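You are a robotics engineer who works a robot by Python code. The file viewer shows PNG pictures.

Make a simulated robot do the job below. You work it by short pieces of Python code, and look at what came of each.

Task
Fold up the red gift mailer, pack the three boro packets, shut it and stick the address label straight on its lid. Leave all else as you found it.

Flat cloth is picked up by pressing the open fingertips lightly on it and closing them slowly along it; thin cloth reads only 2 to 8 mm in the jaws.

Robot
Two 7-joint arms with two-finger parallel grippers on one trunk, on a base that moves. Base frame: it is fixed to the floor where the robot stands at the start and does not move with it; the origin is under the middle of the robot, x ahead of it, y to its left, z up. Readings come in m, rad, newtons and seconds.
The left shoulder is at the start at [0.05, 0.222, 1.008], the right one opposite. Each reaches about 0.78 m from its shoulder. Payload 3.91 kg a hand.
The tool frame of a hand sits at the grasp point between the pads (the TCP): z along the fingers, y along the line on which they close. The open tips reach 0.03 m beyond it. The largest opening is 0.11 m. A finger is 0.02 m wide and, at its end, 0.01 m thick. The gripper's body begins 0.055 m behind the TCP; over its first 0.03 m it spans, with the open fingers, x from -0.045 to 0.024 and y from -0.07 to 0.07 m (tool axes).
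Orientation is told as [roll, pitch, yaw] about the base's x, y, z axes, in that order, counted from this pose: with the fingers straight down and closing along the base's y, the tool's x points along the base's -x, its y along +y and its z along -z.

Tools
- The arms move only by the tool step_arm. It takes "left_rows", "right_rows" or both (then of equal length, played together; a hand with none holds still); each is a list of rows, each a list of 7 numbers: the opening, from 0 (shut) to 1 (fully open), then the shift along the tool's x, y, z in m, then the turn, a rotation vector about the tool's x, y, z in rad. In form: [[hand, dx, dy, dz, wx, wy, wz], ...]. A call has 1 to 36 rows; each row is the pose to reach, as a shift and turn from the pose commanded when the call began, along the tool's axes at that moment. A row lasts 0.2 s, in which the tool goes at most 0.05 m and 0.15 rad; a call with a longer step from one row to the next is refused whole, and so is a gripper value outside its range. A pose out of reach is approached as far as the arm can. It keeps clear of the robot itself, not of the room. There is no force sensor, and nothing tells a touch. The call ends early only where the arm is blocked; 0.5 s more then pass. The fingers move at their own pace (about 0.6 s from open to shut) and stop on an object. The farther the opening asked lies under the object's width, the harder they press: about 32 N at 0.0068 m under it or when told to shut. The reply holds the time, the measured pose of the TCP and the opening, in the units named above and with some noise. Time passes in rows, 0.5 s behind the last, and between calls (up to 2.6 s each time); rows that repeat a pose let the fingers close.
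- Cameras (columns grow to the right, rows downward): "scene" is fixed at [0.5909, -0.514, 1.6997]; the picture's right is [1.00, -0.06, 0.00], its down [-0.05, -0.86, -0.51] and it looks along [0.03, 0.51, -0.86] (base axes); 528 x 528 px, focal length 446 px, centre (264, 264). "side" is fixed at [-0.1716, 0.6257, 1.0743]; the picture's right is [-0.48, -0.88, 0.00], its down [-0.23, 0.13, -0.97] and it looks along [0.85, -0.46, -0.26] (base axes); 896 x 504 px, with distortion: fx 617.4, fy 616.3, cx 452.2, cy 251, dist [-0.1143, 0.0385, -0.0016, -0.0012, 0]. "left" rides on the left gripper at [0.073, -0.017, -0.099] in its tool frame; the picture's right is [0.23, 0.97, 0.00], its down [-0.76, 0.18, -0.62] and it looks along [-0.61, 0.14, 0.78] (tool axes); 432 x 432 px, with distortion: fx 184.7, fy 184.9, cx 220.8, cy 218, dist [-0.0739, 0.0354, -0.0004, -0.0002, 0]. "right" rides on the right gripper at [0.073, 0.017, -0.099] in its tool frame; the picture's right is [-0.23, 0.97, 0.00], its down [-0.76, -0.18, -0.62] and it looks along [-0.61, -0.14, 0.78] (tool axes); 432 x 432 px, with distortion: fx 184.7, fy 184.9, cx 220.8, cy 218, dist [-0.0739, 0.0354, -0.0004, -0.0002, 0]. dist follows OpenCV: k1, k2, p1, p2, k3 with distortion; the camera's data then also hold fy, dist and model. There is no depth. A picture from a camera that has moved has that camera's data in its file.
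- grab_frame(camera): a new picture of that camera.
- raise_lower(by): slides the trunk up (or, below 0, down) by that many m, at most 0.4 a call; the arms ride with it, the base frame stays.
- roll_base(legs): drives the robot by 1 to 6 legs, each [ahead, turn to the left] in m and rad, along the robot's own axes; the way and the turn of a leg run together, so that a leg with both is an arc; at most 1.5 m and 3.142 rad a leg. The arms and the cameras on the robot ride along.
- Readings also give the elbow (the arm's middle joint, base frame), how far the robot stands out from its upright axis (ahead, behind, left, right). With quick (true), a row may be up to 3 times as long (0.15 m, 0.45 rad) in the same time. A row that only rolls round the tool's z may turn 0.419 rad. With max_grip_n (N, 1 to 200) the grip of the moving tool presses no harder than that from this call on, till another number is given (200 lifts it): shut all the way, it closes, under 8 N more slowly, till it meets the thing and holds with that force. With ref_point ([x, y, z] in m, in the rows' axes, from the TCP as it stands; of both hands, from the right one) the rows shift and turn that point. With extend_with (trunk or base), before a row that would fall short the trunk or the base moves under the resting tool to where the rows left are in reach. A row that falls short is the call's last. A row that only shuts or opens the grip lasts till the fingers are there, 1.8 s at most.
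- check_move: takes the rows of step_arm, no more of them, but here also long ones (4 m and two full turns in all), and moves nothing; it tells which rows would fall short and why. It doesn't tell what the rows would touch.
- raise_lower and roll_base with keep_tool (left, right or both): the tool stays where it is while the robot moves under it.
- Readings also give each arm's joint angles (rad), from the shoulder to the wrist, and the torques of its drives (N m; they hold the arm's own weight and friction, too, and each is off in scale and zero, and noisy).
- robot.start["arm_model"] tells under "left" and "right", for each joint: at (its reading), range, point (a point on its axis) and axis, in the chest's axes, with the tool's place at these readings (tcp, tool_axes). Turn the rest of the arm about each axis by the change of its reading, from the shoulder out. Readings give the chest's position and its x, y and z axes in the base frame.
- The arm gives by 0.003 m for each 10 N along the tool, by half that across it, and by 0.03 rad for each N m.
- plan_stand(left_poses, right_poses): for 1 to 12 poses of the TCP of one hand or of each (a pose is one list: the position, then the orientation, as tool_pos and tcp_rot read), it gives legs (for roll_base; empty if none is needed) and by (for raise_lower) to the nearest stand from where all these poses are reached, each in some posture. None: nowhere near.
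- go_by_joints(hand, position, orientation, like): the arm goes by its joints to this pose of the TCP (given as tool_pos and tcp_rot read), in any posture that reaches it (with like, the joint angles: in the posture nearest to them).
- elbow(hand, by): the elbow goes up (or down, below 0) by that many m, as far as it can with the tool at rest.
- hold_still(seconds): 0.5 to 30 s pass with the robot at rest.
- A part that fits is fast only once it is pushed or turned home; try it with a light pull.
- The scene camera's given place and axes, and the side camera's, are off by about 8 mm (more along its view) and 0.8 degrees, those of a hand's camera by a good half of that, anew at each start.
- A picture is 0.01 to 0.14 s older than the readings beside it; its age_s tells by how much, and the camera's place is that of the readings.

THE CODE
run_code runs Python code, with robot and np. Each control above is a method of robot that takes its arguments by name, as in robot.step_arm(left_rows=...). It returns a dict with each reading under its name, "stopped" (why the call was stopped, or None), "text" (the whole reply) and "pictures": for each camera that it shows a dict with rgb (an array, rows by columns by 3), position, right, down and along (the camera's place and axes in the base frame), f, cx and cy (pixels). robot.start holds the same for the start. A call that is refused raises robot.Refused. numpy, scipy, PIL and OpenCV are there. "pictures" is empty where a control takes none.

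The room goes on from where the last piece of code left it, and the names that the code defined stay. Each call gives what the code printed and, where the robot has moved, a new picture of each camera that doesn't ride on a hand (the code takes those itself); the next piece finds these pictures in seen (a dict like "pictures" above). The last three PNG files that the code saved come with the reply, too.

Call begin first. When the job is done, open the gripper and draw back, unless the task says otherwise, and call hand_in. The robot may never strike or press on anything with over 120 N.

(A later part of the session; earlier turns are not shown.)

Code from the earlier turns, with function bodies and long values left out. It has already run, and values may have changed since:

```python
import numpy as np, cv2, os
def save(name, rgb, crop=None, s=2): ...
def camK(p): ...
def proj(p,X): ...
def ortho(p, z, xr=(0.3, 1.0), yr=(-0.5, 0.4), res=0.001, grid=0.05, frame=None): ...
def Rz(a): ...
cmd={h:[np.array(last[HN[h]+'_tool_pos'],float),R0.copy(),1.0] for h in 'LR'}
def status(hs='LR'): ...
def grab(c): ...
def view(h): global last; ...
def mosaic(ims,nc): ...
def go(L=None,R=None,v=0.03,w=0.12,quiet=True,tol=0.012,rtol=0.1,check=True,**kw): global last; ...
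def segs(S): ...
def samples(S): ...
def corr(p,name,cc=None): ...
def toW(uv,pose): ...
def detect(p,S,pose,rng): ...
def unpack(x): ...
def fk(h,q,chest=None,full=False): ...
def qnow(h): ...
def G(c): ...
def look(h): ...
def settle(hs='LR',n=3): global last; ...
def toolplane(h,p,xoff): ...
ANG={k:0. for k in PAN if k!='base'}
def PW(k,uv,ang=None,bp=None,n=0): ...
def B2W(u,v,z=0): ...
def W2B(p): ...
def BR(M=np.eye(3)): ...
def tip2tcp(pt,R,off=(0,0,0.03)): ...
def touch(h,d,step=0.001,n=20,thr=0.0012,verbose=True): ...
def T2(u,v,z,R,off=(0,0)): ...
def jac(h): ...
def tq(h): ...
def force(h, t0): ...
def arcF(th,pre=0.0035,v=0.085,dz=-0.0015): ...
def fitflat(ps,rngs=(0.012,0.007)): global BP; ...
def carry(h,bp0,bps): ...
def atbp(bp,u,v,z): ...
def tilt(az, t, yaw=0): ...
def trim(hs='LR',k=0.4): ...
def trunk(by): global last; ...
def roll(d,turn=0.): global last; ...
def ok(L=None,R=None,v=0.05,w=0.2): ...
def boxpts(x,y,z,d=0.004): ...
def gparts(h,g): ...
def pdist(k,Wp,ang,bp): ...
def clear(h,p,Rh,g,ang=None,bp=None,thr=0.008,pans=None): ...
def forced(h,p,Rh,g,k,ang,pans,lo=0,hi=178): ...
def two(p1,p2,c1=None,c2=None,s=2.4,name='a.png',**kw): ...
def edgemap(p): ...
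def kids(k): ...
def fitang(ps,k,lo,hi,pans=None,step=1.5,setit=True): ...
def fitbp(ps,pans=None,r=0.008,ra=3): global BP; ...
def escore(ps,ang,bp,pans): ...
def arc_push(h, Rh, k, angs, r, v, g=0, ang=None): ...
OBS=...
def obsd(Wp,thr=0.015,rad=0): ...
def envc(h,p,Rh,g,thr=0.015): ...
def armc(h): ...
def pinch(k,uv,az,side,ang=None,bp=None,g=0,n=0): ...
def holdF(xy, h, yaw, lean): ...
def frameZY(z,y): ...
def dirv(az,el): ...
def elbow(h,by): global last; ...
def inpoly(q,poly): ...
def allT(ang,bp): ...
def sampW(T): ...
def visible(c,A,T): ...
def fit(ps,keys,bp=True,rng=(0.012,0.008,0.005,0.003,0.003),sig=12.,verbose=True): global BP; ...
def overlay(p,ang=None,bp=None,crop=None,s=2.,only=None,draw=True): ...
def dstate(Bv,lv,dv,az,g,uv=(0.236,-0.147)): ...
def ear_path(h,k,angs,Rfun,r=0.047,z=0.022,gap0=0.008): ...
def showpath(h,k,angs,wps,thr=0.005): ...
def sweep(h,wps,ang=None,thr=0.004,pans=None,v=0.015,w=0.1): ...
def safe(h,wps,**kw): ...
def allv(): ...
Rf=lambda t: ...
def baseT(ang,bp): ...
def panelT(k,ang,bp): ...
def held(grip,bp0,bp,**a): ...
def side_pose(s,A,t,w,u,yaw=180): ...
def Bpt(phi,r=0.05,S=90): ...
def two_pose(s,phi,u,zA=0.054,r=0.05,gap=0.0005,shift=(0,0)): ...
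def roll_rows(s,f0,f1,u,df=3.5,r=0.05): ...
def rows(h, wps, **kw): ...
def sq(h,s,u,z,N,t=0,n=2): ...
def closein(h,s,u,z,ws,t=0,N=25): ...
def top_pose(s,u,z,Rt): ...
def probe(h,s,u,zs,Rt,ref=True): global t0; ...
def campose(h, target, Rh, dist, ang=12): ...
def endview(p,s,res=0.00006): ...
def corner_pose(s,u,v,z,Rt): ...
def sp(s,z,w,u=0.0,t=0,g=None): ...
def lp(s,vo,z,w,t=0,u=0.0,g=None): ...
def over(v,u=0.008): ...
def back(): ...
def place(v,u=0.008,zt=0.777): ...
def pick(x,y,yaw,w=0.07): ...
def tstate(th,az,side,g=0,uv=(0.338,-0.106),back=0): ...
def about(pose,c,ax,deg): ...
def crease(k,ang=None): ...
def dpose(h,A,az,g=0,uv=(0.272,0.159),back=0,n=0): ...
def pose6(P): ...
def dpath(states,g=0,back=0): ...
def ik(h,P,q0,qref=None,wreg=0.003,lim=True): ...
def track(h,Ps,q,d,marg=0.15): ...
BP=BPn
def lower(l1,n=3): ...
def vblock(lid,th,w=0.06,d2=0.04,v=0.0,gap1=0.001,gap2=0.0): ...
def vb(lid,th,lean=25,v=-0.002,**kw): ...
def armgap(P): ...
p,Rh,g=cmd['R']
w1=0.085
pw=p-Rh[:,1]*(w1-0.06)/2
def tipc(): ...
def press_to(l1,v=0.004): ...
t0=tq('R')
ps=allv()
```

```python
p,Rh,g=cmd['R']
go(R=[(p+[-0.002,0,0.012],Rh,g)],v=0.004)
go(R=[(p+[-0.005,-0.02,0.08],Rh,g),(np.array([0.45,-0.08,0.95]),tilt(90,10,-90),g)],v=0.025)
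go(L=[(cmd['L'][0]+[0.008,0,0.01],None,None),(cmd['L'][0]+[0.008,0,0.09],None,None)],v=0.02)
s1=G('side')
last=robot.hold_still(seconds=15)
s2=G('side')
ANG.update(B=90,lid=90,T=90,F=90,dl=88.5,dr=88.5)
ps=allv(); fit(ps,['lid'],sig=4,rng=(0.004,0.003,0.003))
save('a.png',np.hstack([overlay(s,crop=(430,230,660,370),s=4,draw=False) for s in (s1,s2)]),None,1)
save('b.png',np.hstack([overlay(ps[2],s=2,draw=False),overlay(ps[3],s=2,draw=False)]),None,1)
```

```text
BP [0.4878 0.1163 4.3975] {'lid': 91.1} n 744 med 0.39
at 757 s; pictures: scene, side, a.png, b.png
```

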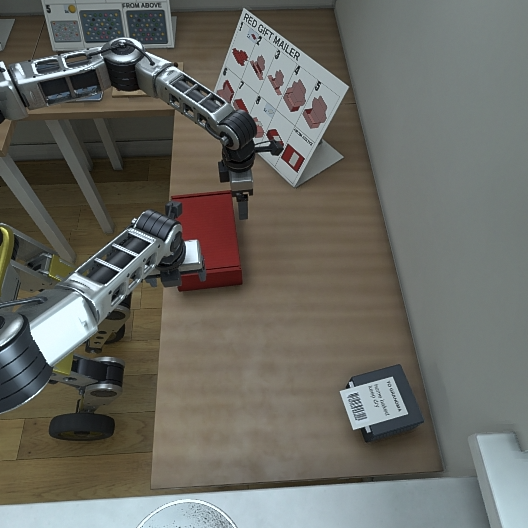

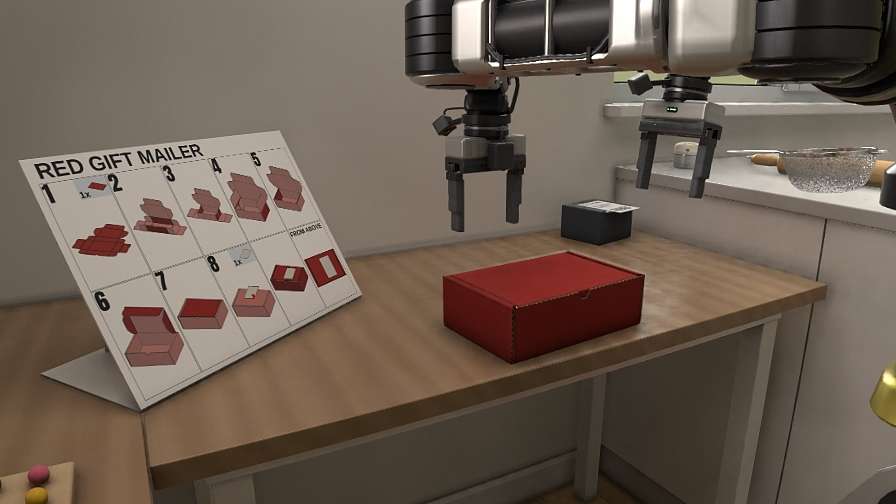

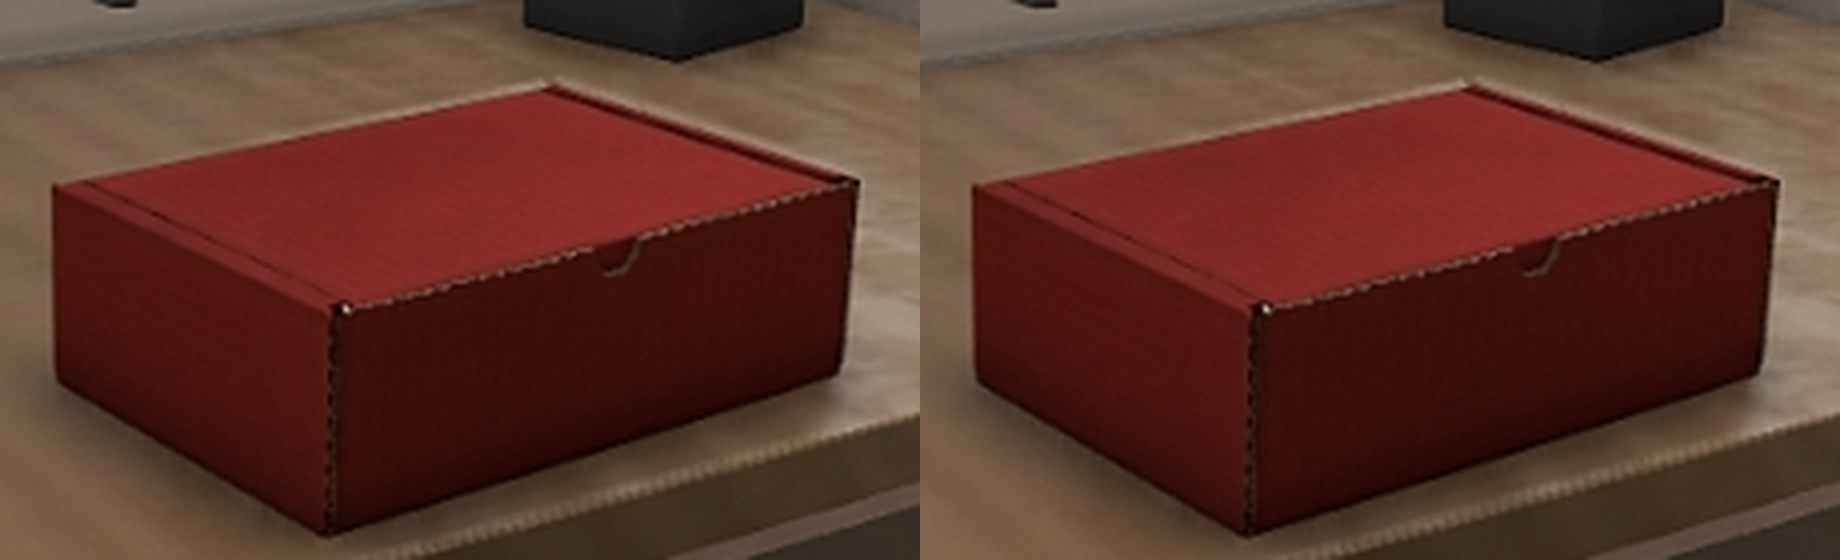

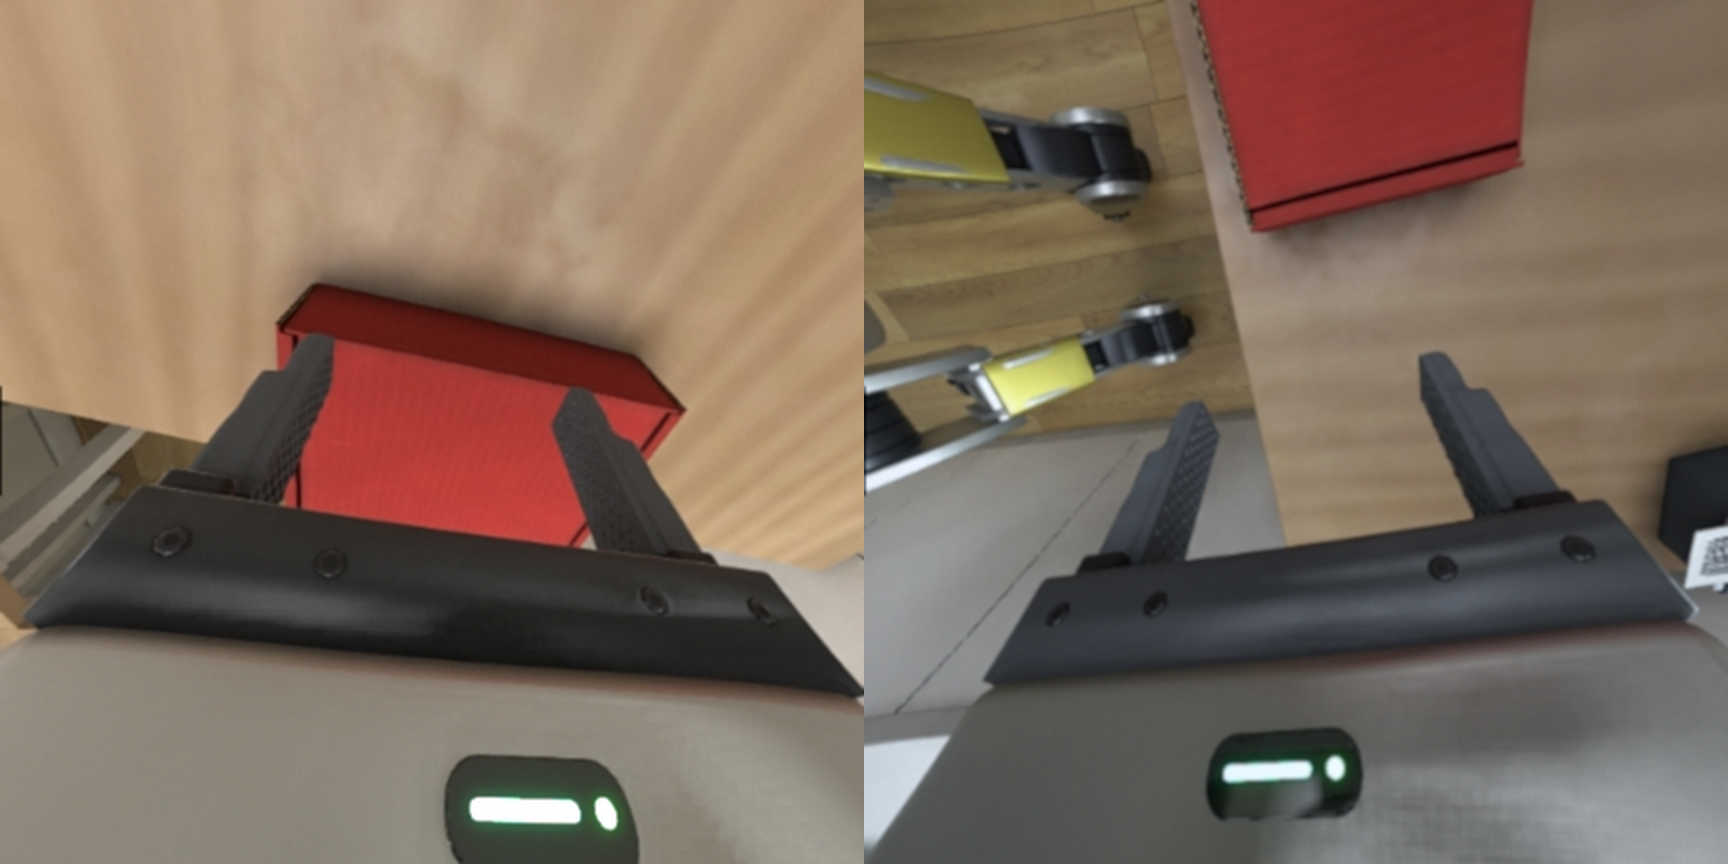

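```python
Rc=tilt(31,72,211)
tg=np.array([0.685,0.385,0.80])
P=campose('L',tg,Rc,0.215,ang=22); print(P[0],envc('L',*P),clear('L',*P,thr=0.015))
wp=[(np.array([0.56,0.27,0.93]),tilt(31,30,195),0.0),(P[0],P[1],0.9)]
print(ok(L=wp),sweep('L',wp))
```

```text
[0.619  0.3172 0.8382] [] ['body/B 7.1', 'body/lid 8.3', 'body/eBl 8.9', 'body/dl 9.1', 'body/Sl 5.7', 'body/Ml 6.9', 'body/Il 7.7']
(True, 'every row is in reach') True
at 757 s; pictures: scene, side
```

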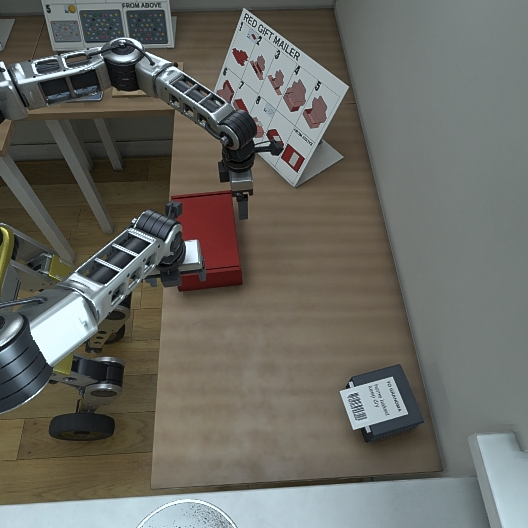

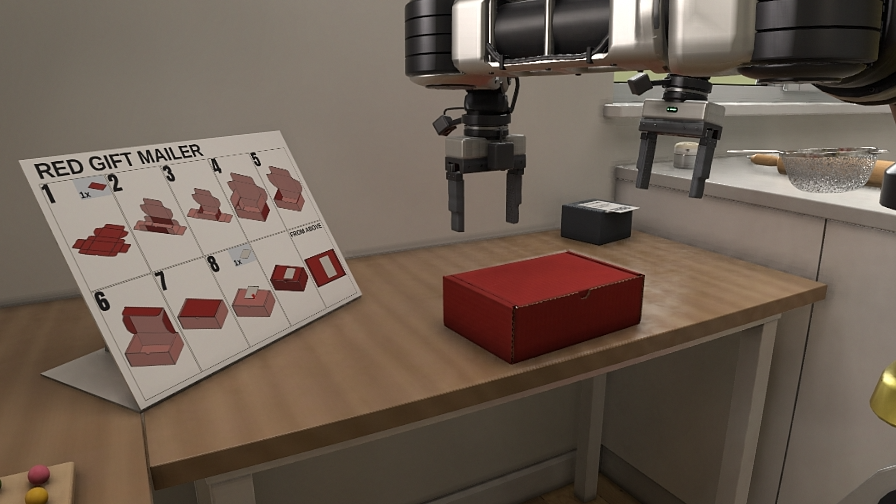

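```python
Rc=tilt(31,55,211)
tg=np.array([0.70,0.375,0.80])
P=campose('L',tg,Rc,0.185,ang=10); print(P[0],envc('L',*P,thr=0.02),clear('L',*P,thr=0.02))
wp=[(np.array([0.57,0.27,0.93]),tilt(31,30,195),0.0),(P[0],P[1],0.0)]
print(ok(L=wp)); safe('L',wp,v=0.025,w=0.1,thr=0.012)
pl=look('L'); save('a.png',pl['rgb'],(60,0,400,220),5)
```

```text
[0.6352 0.3081 0.8142] [] ['body/B 14.8', 'body/lid 17.1', 'body/eBl 16.4', 'body/dl 18.7', 'body/Sl 13.2', 'body/Ml 14.7', 'body/Il 16.7']
(True, 'every row is in reach')
at 760 s; pictures: scene, side, a.png
```

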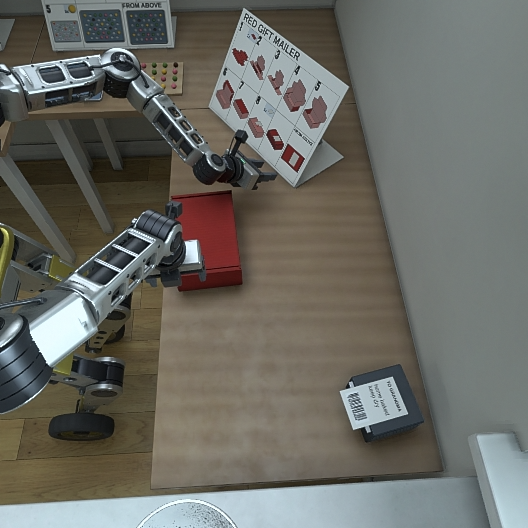

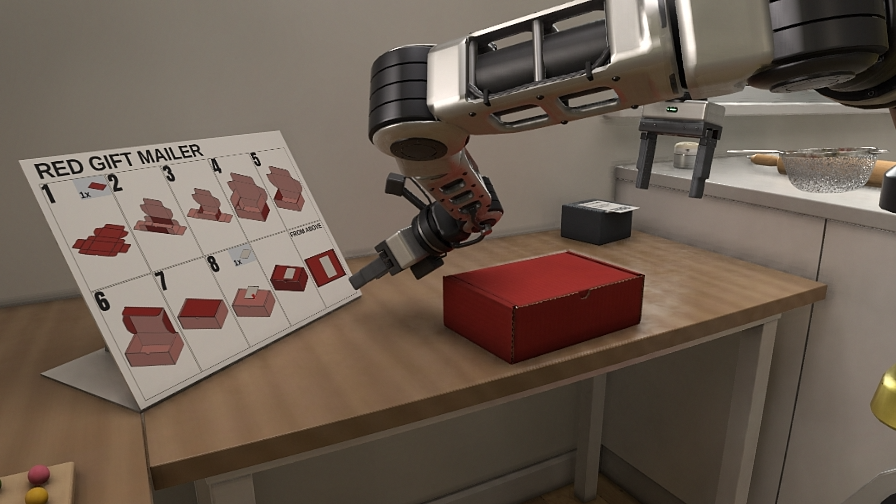

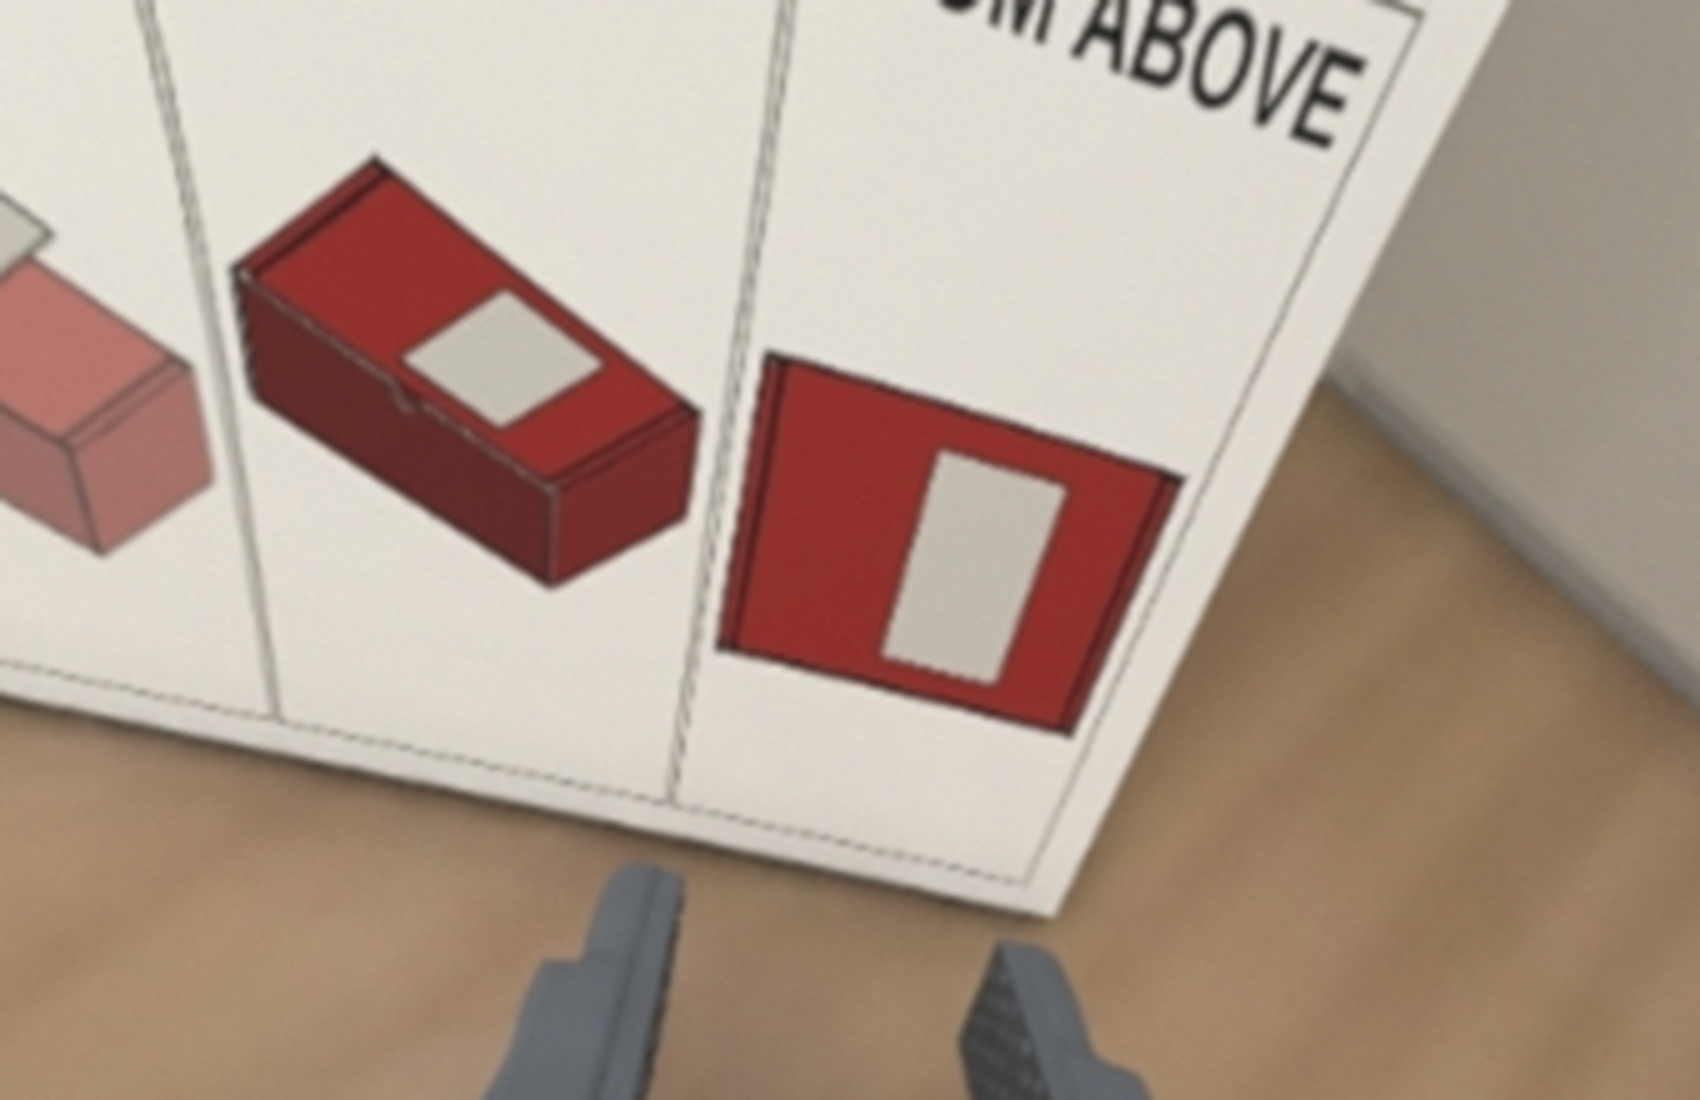

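```python
K,d,Rr,c=camK(pl)
def und(q): 
    q=(np.array(q,float)+0.5)/5-0.5+[60,0]; return cv2.undistortPoints(q.reshape(-1,1,2),K,np.array(d)).reshape(-1,2)
bx=und([(766,351),(1185,479),(1072,739),(716,650)]); lb=und([(938,450),(1067,488),(996,686),(881,656)])
H,_=cv2.findHomography(bx,np.array([(0.078,0.120),(0.078,-0.120),(-0.078,-0.120),(-0.078,0.120)]))
q=cv2.perspectiveTransform(lb.reshape(-1,1,2),H).reshape(-1,2); print(q.round(4),q.mean(0).round(4))
top=und([(375,156),(700,412),(553,488),(231,268)]); lb2=und([(505,290),(603,364),(501,428),(403,358)])
H2,_=cv2.findHomography(top,np.array([(0.078,0.120),(0.078,-0.120),(-0.078,-0.120),(-0.078,0.120)]))
q=cv2.perspectiveTransform(lb2.reshape(-1,1,2),H2).reshape(-1,2); print(q.round(4),q.mean(0).round(4))
status('L')
safe('L',[(np.array([0.57,0.28,0.93]),tilt(31,30,195),0.0),(np.array([0.47,0.36,0.97]),tilt(-90,30,90),0.0)],v=0.03,w=0.12,max_grip_n=200)
```

```text
[[ 0.0572  0.0191]
 [ 0.0575 -0.0574]
 [-0.0575 -0.0582]
 [-0.0573  0.0186]] [-0.     -0.0195]
[[ 0.0579  0.02  ]
 [ 0.0583 -0.0549]
 [-0.0549 -0.0588]
 [-0.0527  0.0187]] [ 0.0022 -0.0187]
L p [0.6369 0.3075 0.8141] rpy [   0.2   54.7 -144.5] w 0.0461 err mm [ 1.7 -0.6 -0.1] rot [-0.004  0.003 -0.001] q [ 1.32  0.65 -1.88  1.4  -2.76  1.18  1.9 ]
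at 767 s; pictures: scene, side
```

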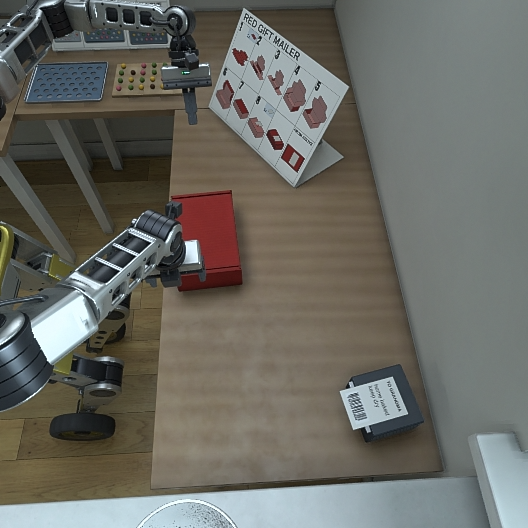

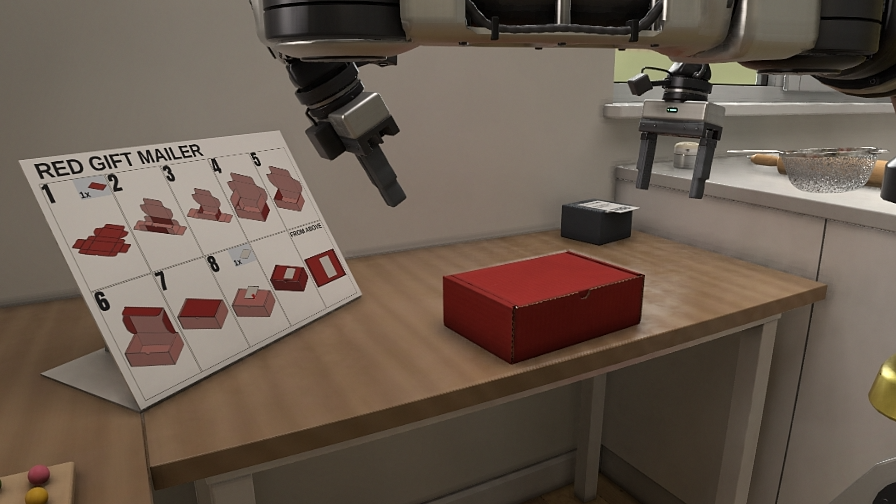

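```python
last=robot.roll_base(legs=[[0.10,0]],keep_tool='both'); print(last['stopped'],last['robot x, y, heading']); settle(n=2); status()
def W(az,t,yaw): return Rz(-BP[2])@tilt(az,t,yaw)
Rv1=W(10,60,-170)
P=campose('R',np.array([0.80,-0.32,0.812]),Rv1,0.20,ang=12); print(P[0],envc('R',*P,thr=0.02))
wp=[(np.array([0.58,-0.2,0.93]),W(30,25,-130),0.4),(P[0],P[1],0.4)]
print(ok(R=wp))
```

```text
None [0.1303, -0.0002, 0.005]
L p [0.4676 0.3617 0.9695] rpy [-0.1 30.4 94.3] w 0.0 err mm [0. 0. 0.] rot [0. 0. 0.] q [ 1.51  1.63 -1.52  1.93 -1.07  1.38 -1.25]
R p [ 0.4494 -0.0796  0.9503] rpy [ -0.1   9.8 -84.9] w 0.0852 err mm [ 0.  0. -0.] rot [ 0.  0. -0.] q [ 2.2   0.53 -2.22  2.23 -1.23  0.87 -0.24]
[ 0.6992 -0.3205  0.8331] []
(True, 'every row is in reach')
at 771 s; pictures: scene, side
```

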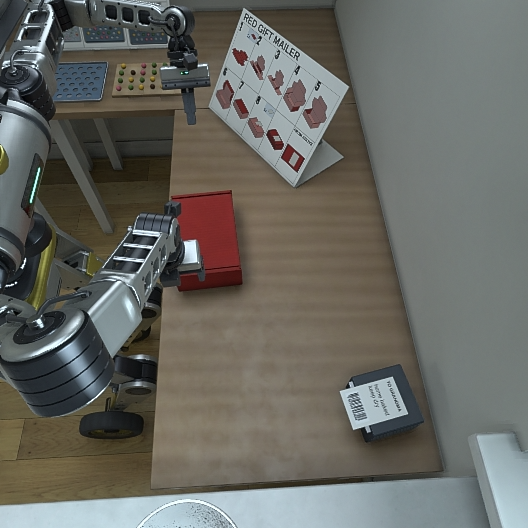

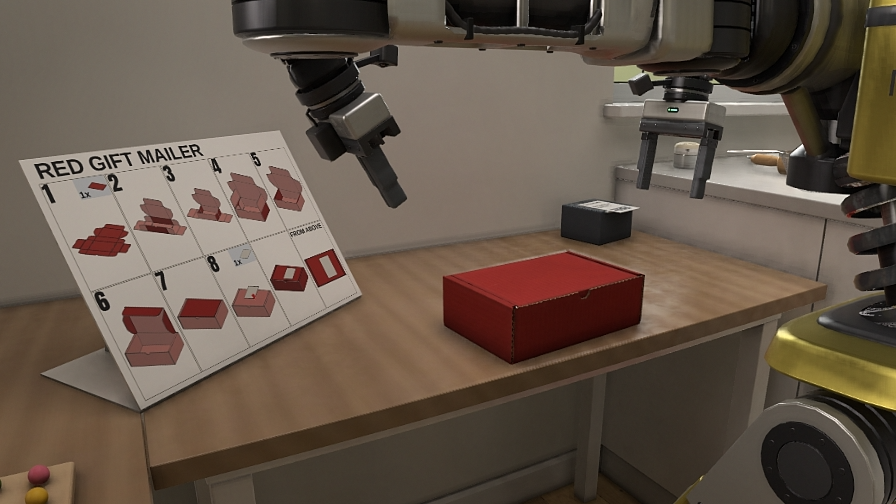

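```python
print(OBS); OBS.pop('pkts',None)
safe('R',wp[:1],v=0.035); print(armc('R'))
mid=(P[0]+[-0.02,0.02,0.04],P[1],0.4)
safe('R',[mid],v=0.03); print(armc('R')); status('R')
v1=look('R')
safe('R',[wp[1]],v=0.02); print(armc('R'))
v2=look('R')
save('a.png',v2['rgb'],(100,0,340,220),5); save('b.png',v1['rgb'],None,2)
```

```text
{'disp': ((0.755, 0.93), (-0.39, -0.235), (0.74, 0.818)), 'pkts': ((0.42, 0.73), (-0.415, -0.25), (0.74, 0.762)), 'counter': ((-1, 1.5), (-1, -0.455), (0, 0.885)), 'bowl': ((0.4, 0.57), (-0.7, -0.47), (0.88, 0.955)), 'wall': ((0.95, 2), (-2, 2), (0, 3))}
('elbow', array([ 0.346, -0.462,  1.191]), [])
('elbow', array([ 0.287, -0.485,  1.047]), ['bowl 15'])
R p [ 0.6806 -0.3011  0.874 ] rpy [  -0.2   59.9 -170.1] w 0.044 err mm [ 1.4 -0.6  0.9] rot [0.002 0.002 0.002] q [ 0.82  1.15 -1.2   1.81 -2.86  0.52  1.11]
('elbow', array([ 0.291, -0.473,  1.016]), ['counter 32', 'bowl -9'])
at 776 s; pictures: scene, side, a.png, b.png
```

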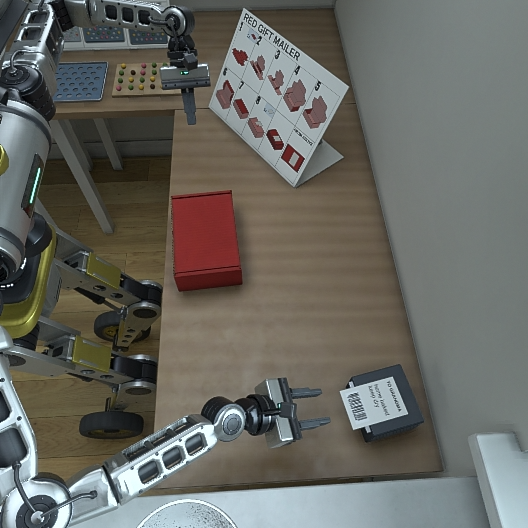

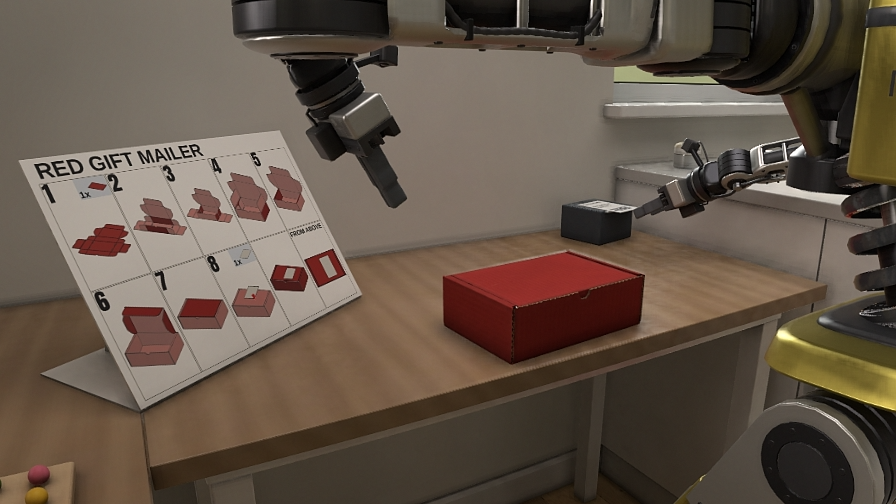

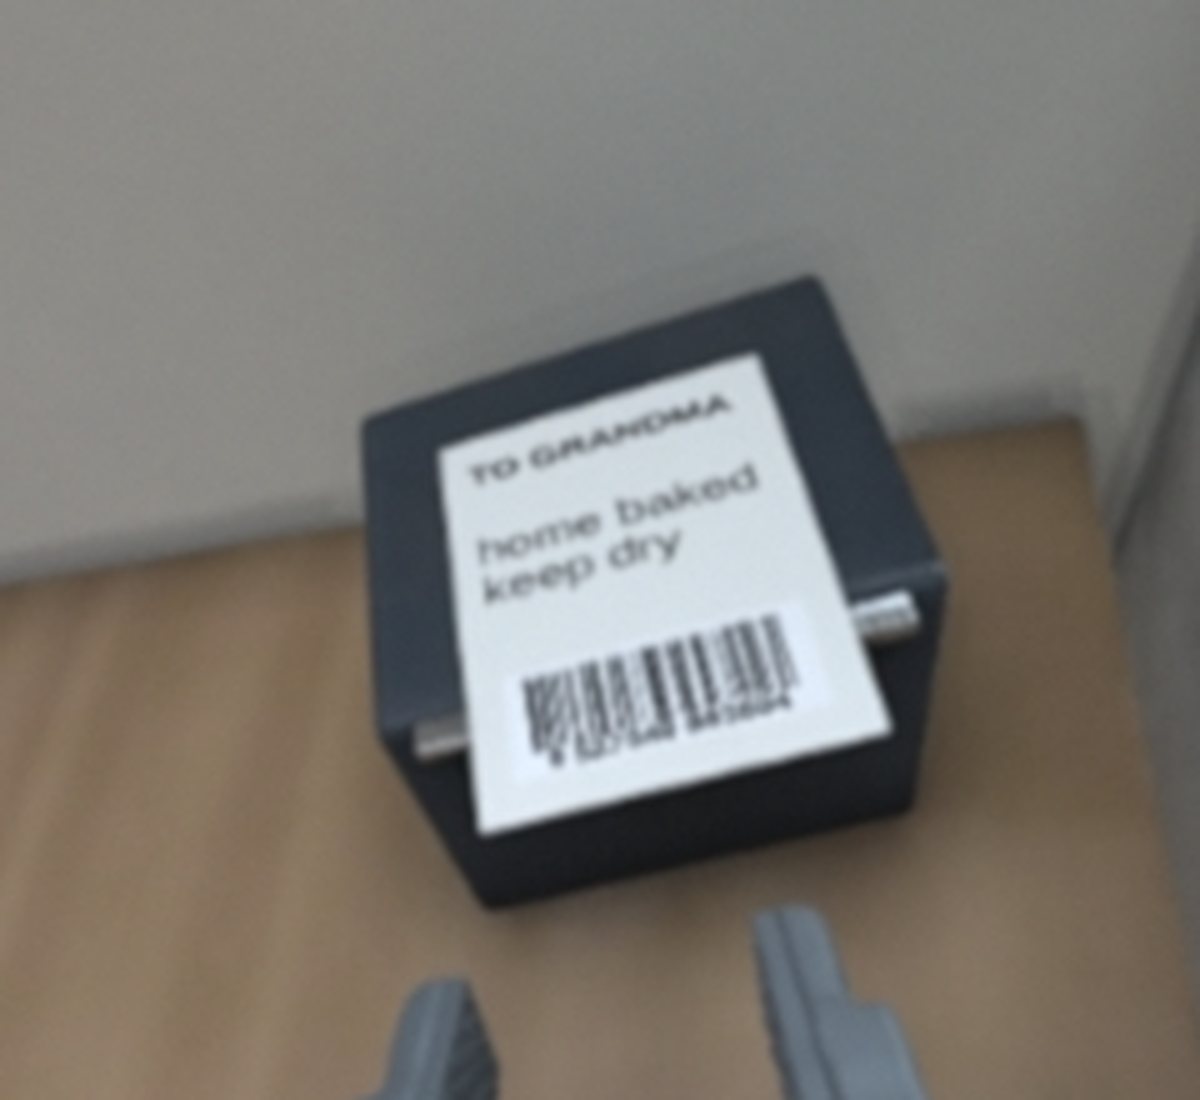

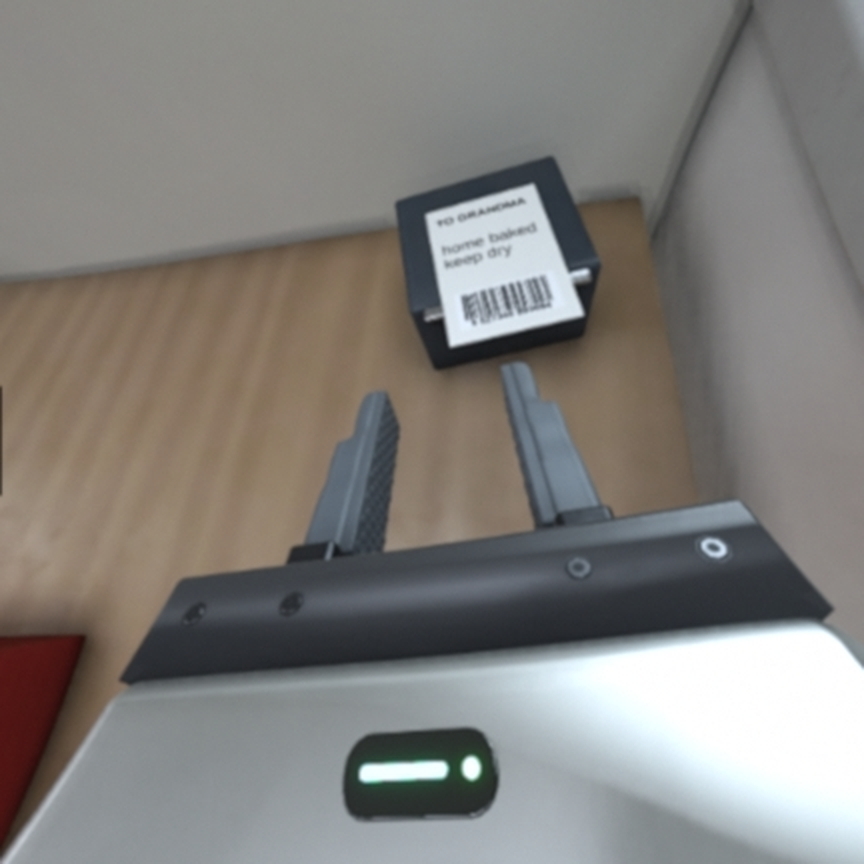

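```python
def armc2(h,q=None,d=np.zeros(3)):
    _,_,pts,_=fk(h,qnow(h) if q is None else q,full=True); pts=pts+d
    A=np.r_[np.linspace(pts[1],pts[3],12),np.linspace(pts[3],pts[5],16)]; r=np.r_[np.full(12,0.065),np.linspace(0.065,0.045,16)]
    dh=np.maximum(np.hypot(A[:,0]-0.483,A[:,1]+0.555)-0.09,0); sv=(np.hypot(dh,np.maximum(A[:,2]-0.955,0))-r).min()
    ct=(np.hypot(np.maximum(A[:,1]+0.455,0),np.maximum(A[:,2]-0.885,0))-r).min()
    tb=(np.hypot(np.maximum(0.381-A[:,0],0),np.maximum(A[:,2]-0.74,0))-r).min()
    return 'elbow',pts[3].round(3),'sieve %.0f counter %.0f table %.0f'%(sv*1000,ct*1000,tb*1000)
print(armc2('R'))
go(R=[(cmd['R'][0]+[-0.01,0.03,0.05],W(10,45,-120),0.4)],v=0.02,w=0.08); print(armc2('R')); status('R')
v3=look('R')
def corners(p,seed,z=0.812):
    # white label: fit its four sides and cross them
    im=p['rgb'].astype(float); g=im.min(2); s=proj(p,np.array([seed]))[0].round().astype(int)
    K,d,_,_=camK(p)
    up=cv2.resize(g,None,fx=4,fy=4,interpolation=cv2.INTER_CUBIC)
    thr=0.62*np.percentile(g[s[1]-8:s[1]+8,s[0]-8:s[0]+8],80)
    m=cv2.morphologyEx((up>thr).astype(np.uint8),cv2.MORPH_OPEN,np.ones((5,5),np.uint8))
    cs,_=cv2.findContours(m,cv2.RETR_EXTERNAL,cv2.CHAIN_APPROX_NONE)
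    c=[c for c in cs if cv2.pointPolygonTest(c,(float(s[0]*4),float(s[1]*4)),False)>=0][0][:,0]
    return (c+0.5)/4-0.5
ims=[]
for p in (v2,v3,G('scene')):
    ims.append(ortho(p,0.812,xr=(0.74,0.93),yr=(-0.40,-0.23),res=0.00028,grid=0.02))
save('a.png',np.hstack(ims),None,1); save('b.png',v3['rgb'],None,2)
```

```text
('elbow', array([ 0.291, -0.473,  1.016]), 'sieve 17 counter 43 table 145')
('elbow', array([ 0.325, -0.477,  1.077]), 'sieve 63 counter 117 table 234')
R p [ 0.6868 -0.2898  0.8837] rpy [  37.5   27.4 -110.5] w 0.044 err mm [-2.4  0.7  0.6] rot [ 0.005 -0.003  0.002] q [ 1.19  1.09 -1.46  1.76 -2.33  0.73 -0.08]
at 779 s; pictures: scene, side, a.png, b.png
```

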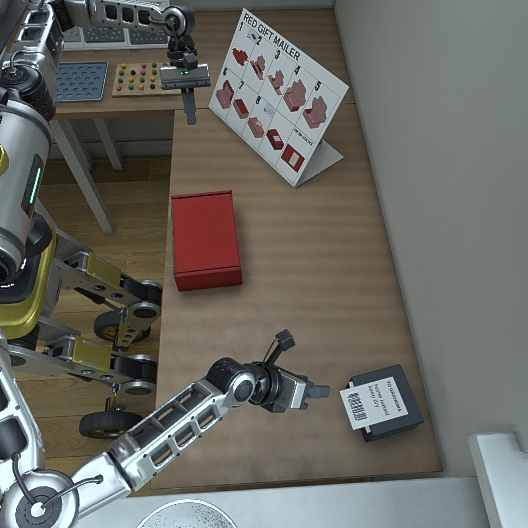

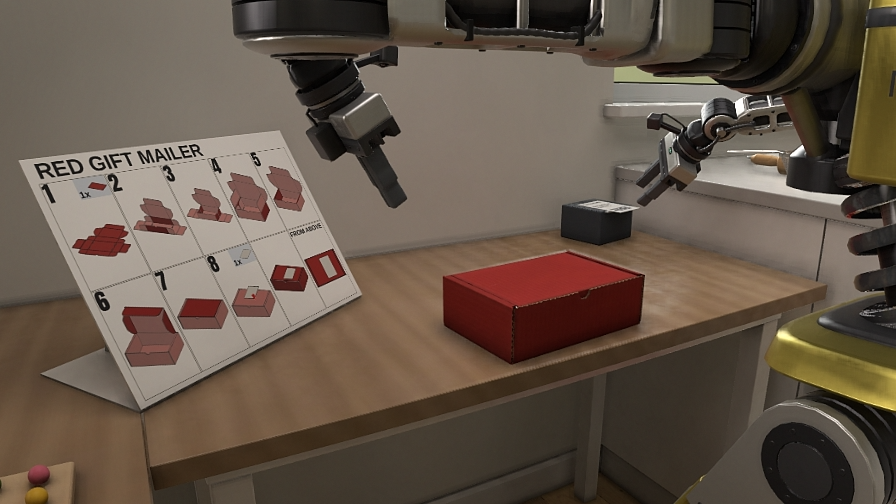

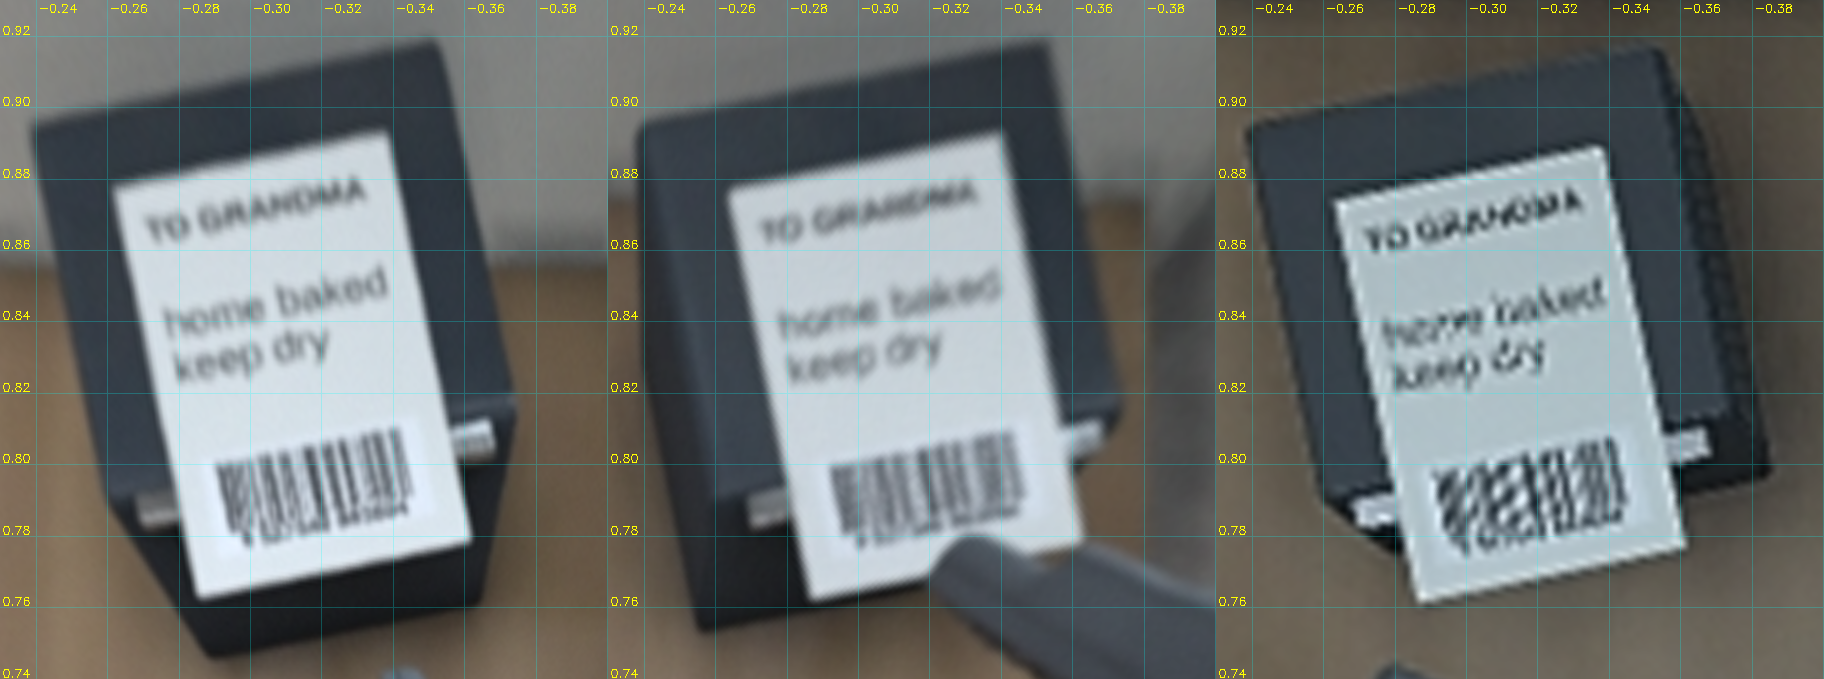

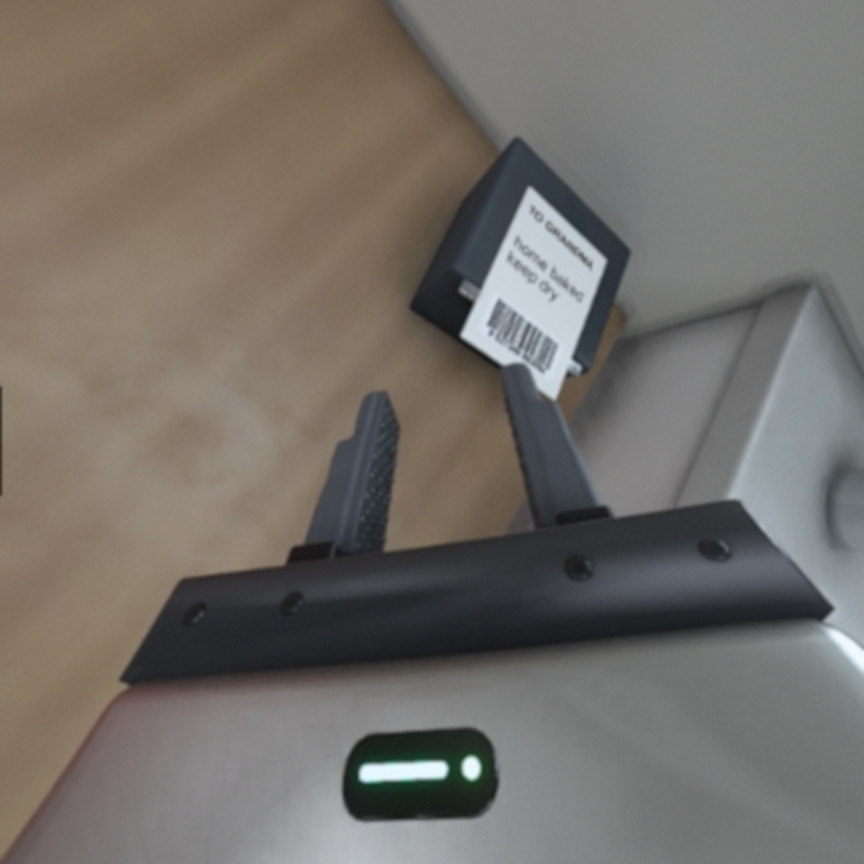

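```python
def o2w(c): return np.array([[0.93-r*0.00028,-0.23-cc*0.00028,0.812] for cc,r in c])
sc0=G('scene')
Cs=[o2w([(114,187),(386,131),(472,541),(198,598)]),o2w([(120,189),(395,131),(476,539),(203,600)]),o2w([(118,202),(387,147),(471,546),(204,603)])]
def triw(pics,Ws):
    A=np.zeros((3,3));b=np.zeros(3)
    for p,w in zip(pics,Ws):
        c=camK(p)[3]; d=(w-c)/np.linalg.norm(w-c); M=np.eye(3)-np.outer(d,d); A+=M;b+=M@c
    return np.linalg.solve(A,b)
LC=np.array([triw([v2,v3,sc0],[C[i] for C in Cs]) for i in range(4)]); print(LC.round(4))
print([np.linalg.norm(LC[i]-LC[(i+1)%4]).round(4) for i in range(4)])
ld=(LC[0]+LC[1]-LC[2]-LC[3]); laz=np.degrees(np.arctan2(ld[1],ld[0])); lnear=(LC[2]+LC[3])/2; print(laz,lnear)
def lpose(depth,dz=0,pitch=8,g=0.25,daz=0,side=0):
    Rh=W(laz+daz,90-pitch,-90+laz+daz); dv=np.array([np.cos(np.radians(laz)),np.sin(np.radians(laz)),0])
    tip=lnear+dv*depth+[0,0,dz]+side*np.array([-dv[1],dv[0],0]); return (tip-0.03*Rh[:,2],Rh,g)
P=lpose(0.018); print(P[0],P[1].round(2),clear('R',*P,thr=0.02))
for d in [(0,0,0),(0,0,-0.06),(-0.06,0,-0.06),(-0.04,0,-0.1),(0.04,0,0),(-0.03,0,0)]:
    d=np.array(d); o=track('R',[lpose(-0.05,0.06,35),lpose(-0.04,0.02,18),lpose(-0.02),P],qnow('R'),d,marg=0.1)
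    print(d,np.round([x[1] for x in o],3),o[-1][0].round(2),armc2('R',o[-1][0],d))
print(ok(R=[lpose(-0.05,0.06,35),lpose(-0.04,0.02,18),lpose(-0.02),P]))
```

```text
[[ 0.8727 -0.2636  0.8152]
 [ 0.8879 -0.3386  0.8156]
 [ 0.7771 -0.362   0.814 ]
 [ 0.761  -0.2867  0.8137]]
[np.float64(0.0765), np.float64(0.1132), np.float64(0.0769), np.float64(0.1141)]
11.803923486652058 [ 0.769  -0.3244  0.8139]
[ 0.7576 -0.3268  0.818 ] [[-0.2   0.14  0.97]
 [ 0.98  0.03  0.2 ]
 [ 0.    0.99 -0.14]] ['body/table 16.4']
[0 0 0] [0. 0. 0. 0.] [ 0.44  0.67 -0.57  1.18 -2.76 -0.09 -1.16] ('elbow', array([ 0.297, -0.397,  0.922]), 'sieve 35 counter 3 table 59')
[ 0.    0.   -0.06] [0. 0. 0. 0.] [ 0.44  0.76 -0.53  1.38 -2.74  0.08 -1.12] ('elbow', array([ 0.292, -0.418,  0.878]), 'sieve 26 counter -28 table 59')
[-0.06  0.   -0.06] [0. 0. 0. 0.] [ 0.75  0.69 -0.83  1.04 -2.75 -0.05 -0.99] ('elbow', array([ 0.294, -0.399,  0.907]), 'sieve 34 counter -5 table 59')
[-0.04  0.   -0.1 ] [0. 0. 0. 0.] [ 0.69  0.78 -0.74  1.28 -2.72  0.1  -1.  ] ('elbow', array([ 0.292, -0.422,  0.872]), 'sieve 24 counter -32 table 59')
[0.04 0.   0.  ] [0. 0. 0. 0.] [ 0.25  0.69 -0.42  1.37 -2.76 -0.04 -1.21] ('elbow', array([ 0.295, -0.405,  0.91 ]), 'sieve 31 counter -10 table 59')
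[-0.03  0.    0.  ] [0. 0. 0. 0.] [ 0.59  0.63 -0.7   1.01 -2.76 -0.15 -1.1 ] ('elbow', array([ 0.3  , -0.387,  0.935]), 'sieve 39 counter 18 table 59')
(True, 'every row is in reach')
at 779 s; pictures: scene, side
```

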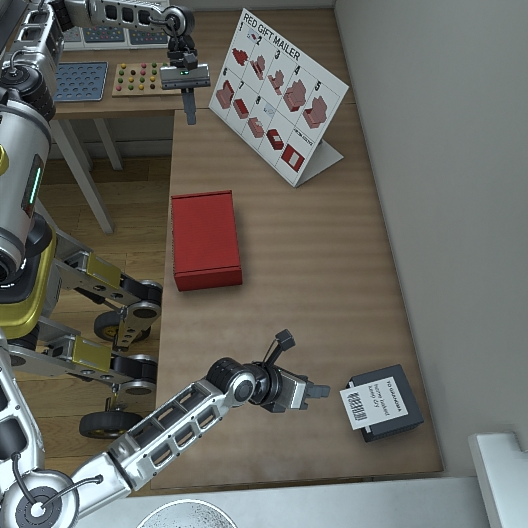

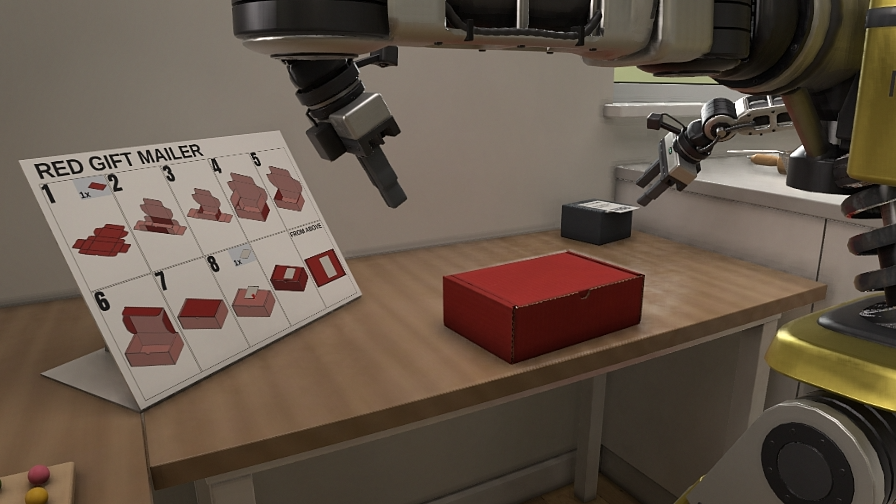

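```python
def lpose(depth,dz=0,pitch=8,g=0.25,daz=0,side=0,flip=False):
    Rh=W(laz+daz,90-pitch,-90+laz+daz+(180 if flip else 0)); dv=np.array([np.cos(np.radians(laz)),np.sin(np.radians(laz)),0])
    tip=lnear+dv*depth+[0,0,dz]+side*np.array([-dv[1],dv[0],0]); return (tip-0.03*Rh[:,2],Rh,g)
def ppose(dz=0,pitch=8,daz=0,flip=False):
    Rh=tilt(daz,90-pitch,-90+daz+(180 if flip else 0)); tip=B2W(-0.039,-0.019,0.088+dz); return (tip-0.03*Rh[:,2],Rh,0)
for flip in (False,True):
  for daz in (0,-20):
    for nm,P,d in (('pick',lpose(0.018,daz=daz,flip=flip),np.zeros(3)),('place',ppose(daz=daz,flip=flip),np.array([-0.16,0,-0.05]))):
        for q0 in ([1.5,0.6,-2.0,1.3,-1.0,-0.8,-2.3+(3.14 if flip else 0)],):
            o=track('R',[P],np.array(q0),d,marg=0.1)
            print(flip,daz,nm,round(o[0][1],3),o[0][0].round(2),armc2('R',o[0][0],d))
```

```text
False 0 pick 0.0 [ 1.25  0.81 -2.14  1.18 -1.17 -0.7  -1.78] ('elbow', array([ 0.384, -0.425,  1.054]), 'sieve 11 counter 24 table 59')
False 0 place 0.0 [ 1.06 -0.01 -1.87  1.63 -0.37 -1.68 -2.9 ] ('elbow', array([ 0.276, -0.198,  0.933]), 'sieve 257 counter 196 table 145')
False -20 pick 0.0 [ 1.2   0.73 -2.02  1.3  -0.57 -0.94 -2.31] ('elbow', array([ 0.395, -0.407,  1.04 ]), 'sieve 40 counter 65 table 59')
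False -20 place 0.001 [ 0.98 -0.25 -1.78  1.31 -0.34 -1.91 -2.9 ] ('elbow', array([ 0.252, -0.129,  0.92 ]), 'sieve 330 counter 235 table 139')
True 0 pick 0.0 [ 1.25  0.81 -2.14  1.18 -1.17 -0.7   1.36] ('elbow', array([ 0.384, -0.425,  1.054]), 'sieve 11 counter 24 table 59')
True 0 place 0.0 [ 0.98  0.01 -1.78  1.63 -0.46 -1.64  0.16] ('elbow', array([ 0.264, -0.204,  0.913]), 'sieve 258 counter 187 table 142')
True -20 pick 0.0 [ 1.2   0.73 -2.02  1.3  -0.57 -0.94  0.83] ('elbow', array([ 0.395, -0.407,  1.04 ]), 'sieve 40 counter 65 table 59')
True -20 place 0.0 [ 0.9  -0.24 -1.69  1.31 -0.46 -1.88  0.16] ('elbow', array([ 0.24 , -0.132,  0.903]), 'sieve 332 counter 232 table 140')
at 779 s; pictures: none, as the robot has not moved
```

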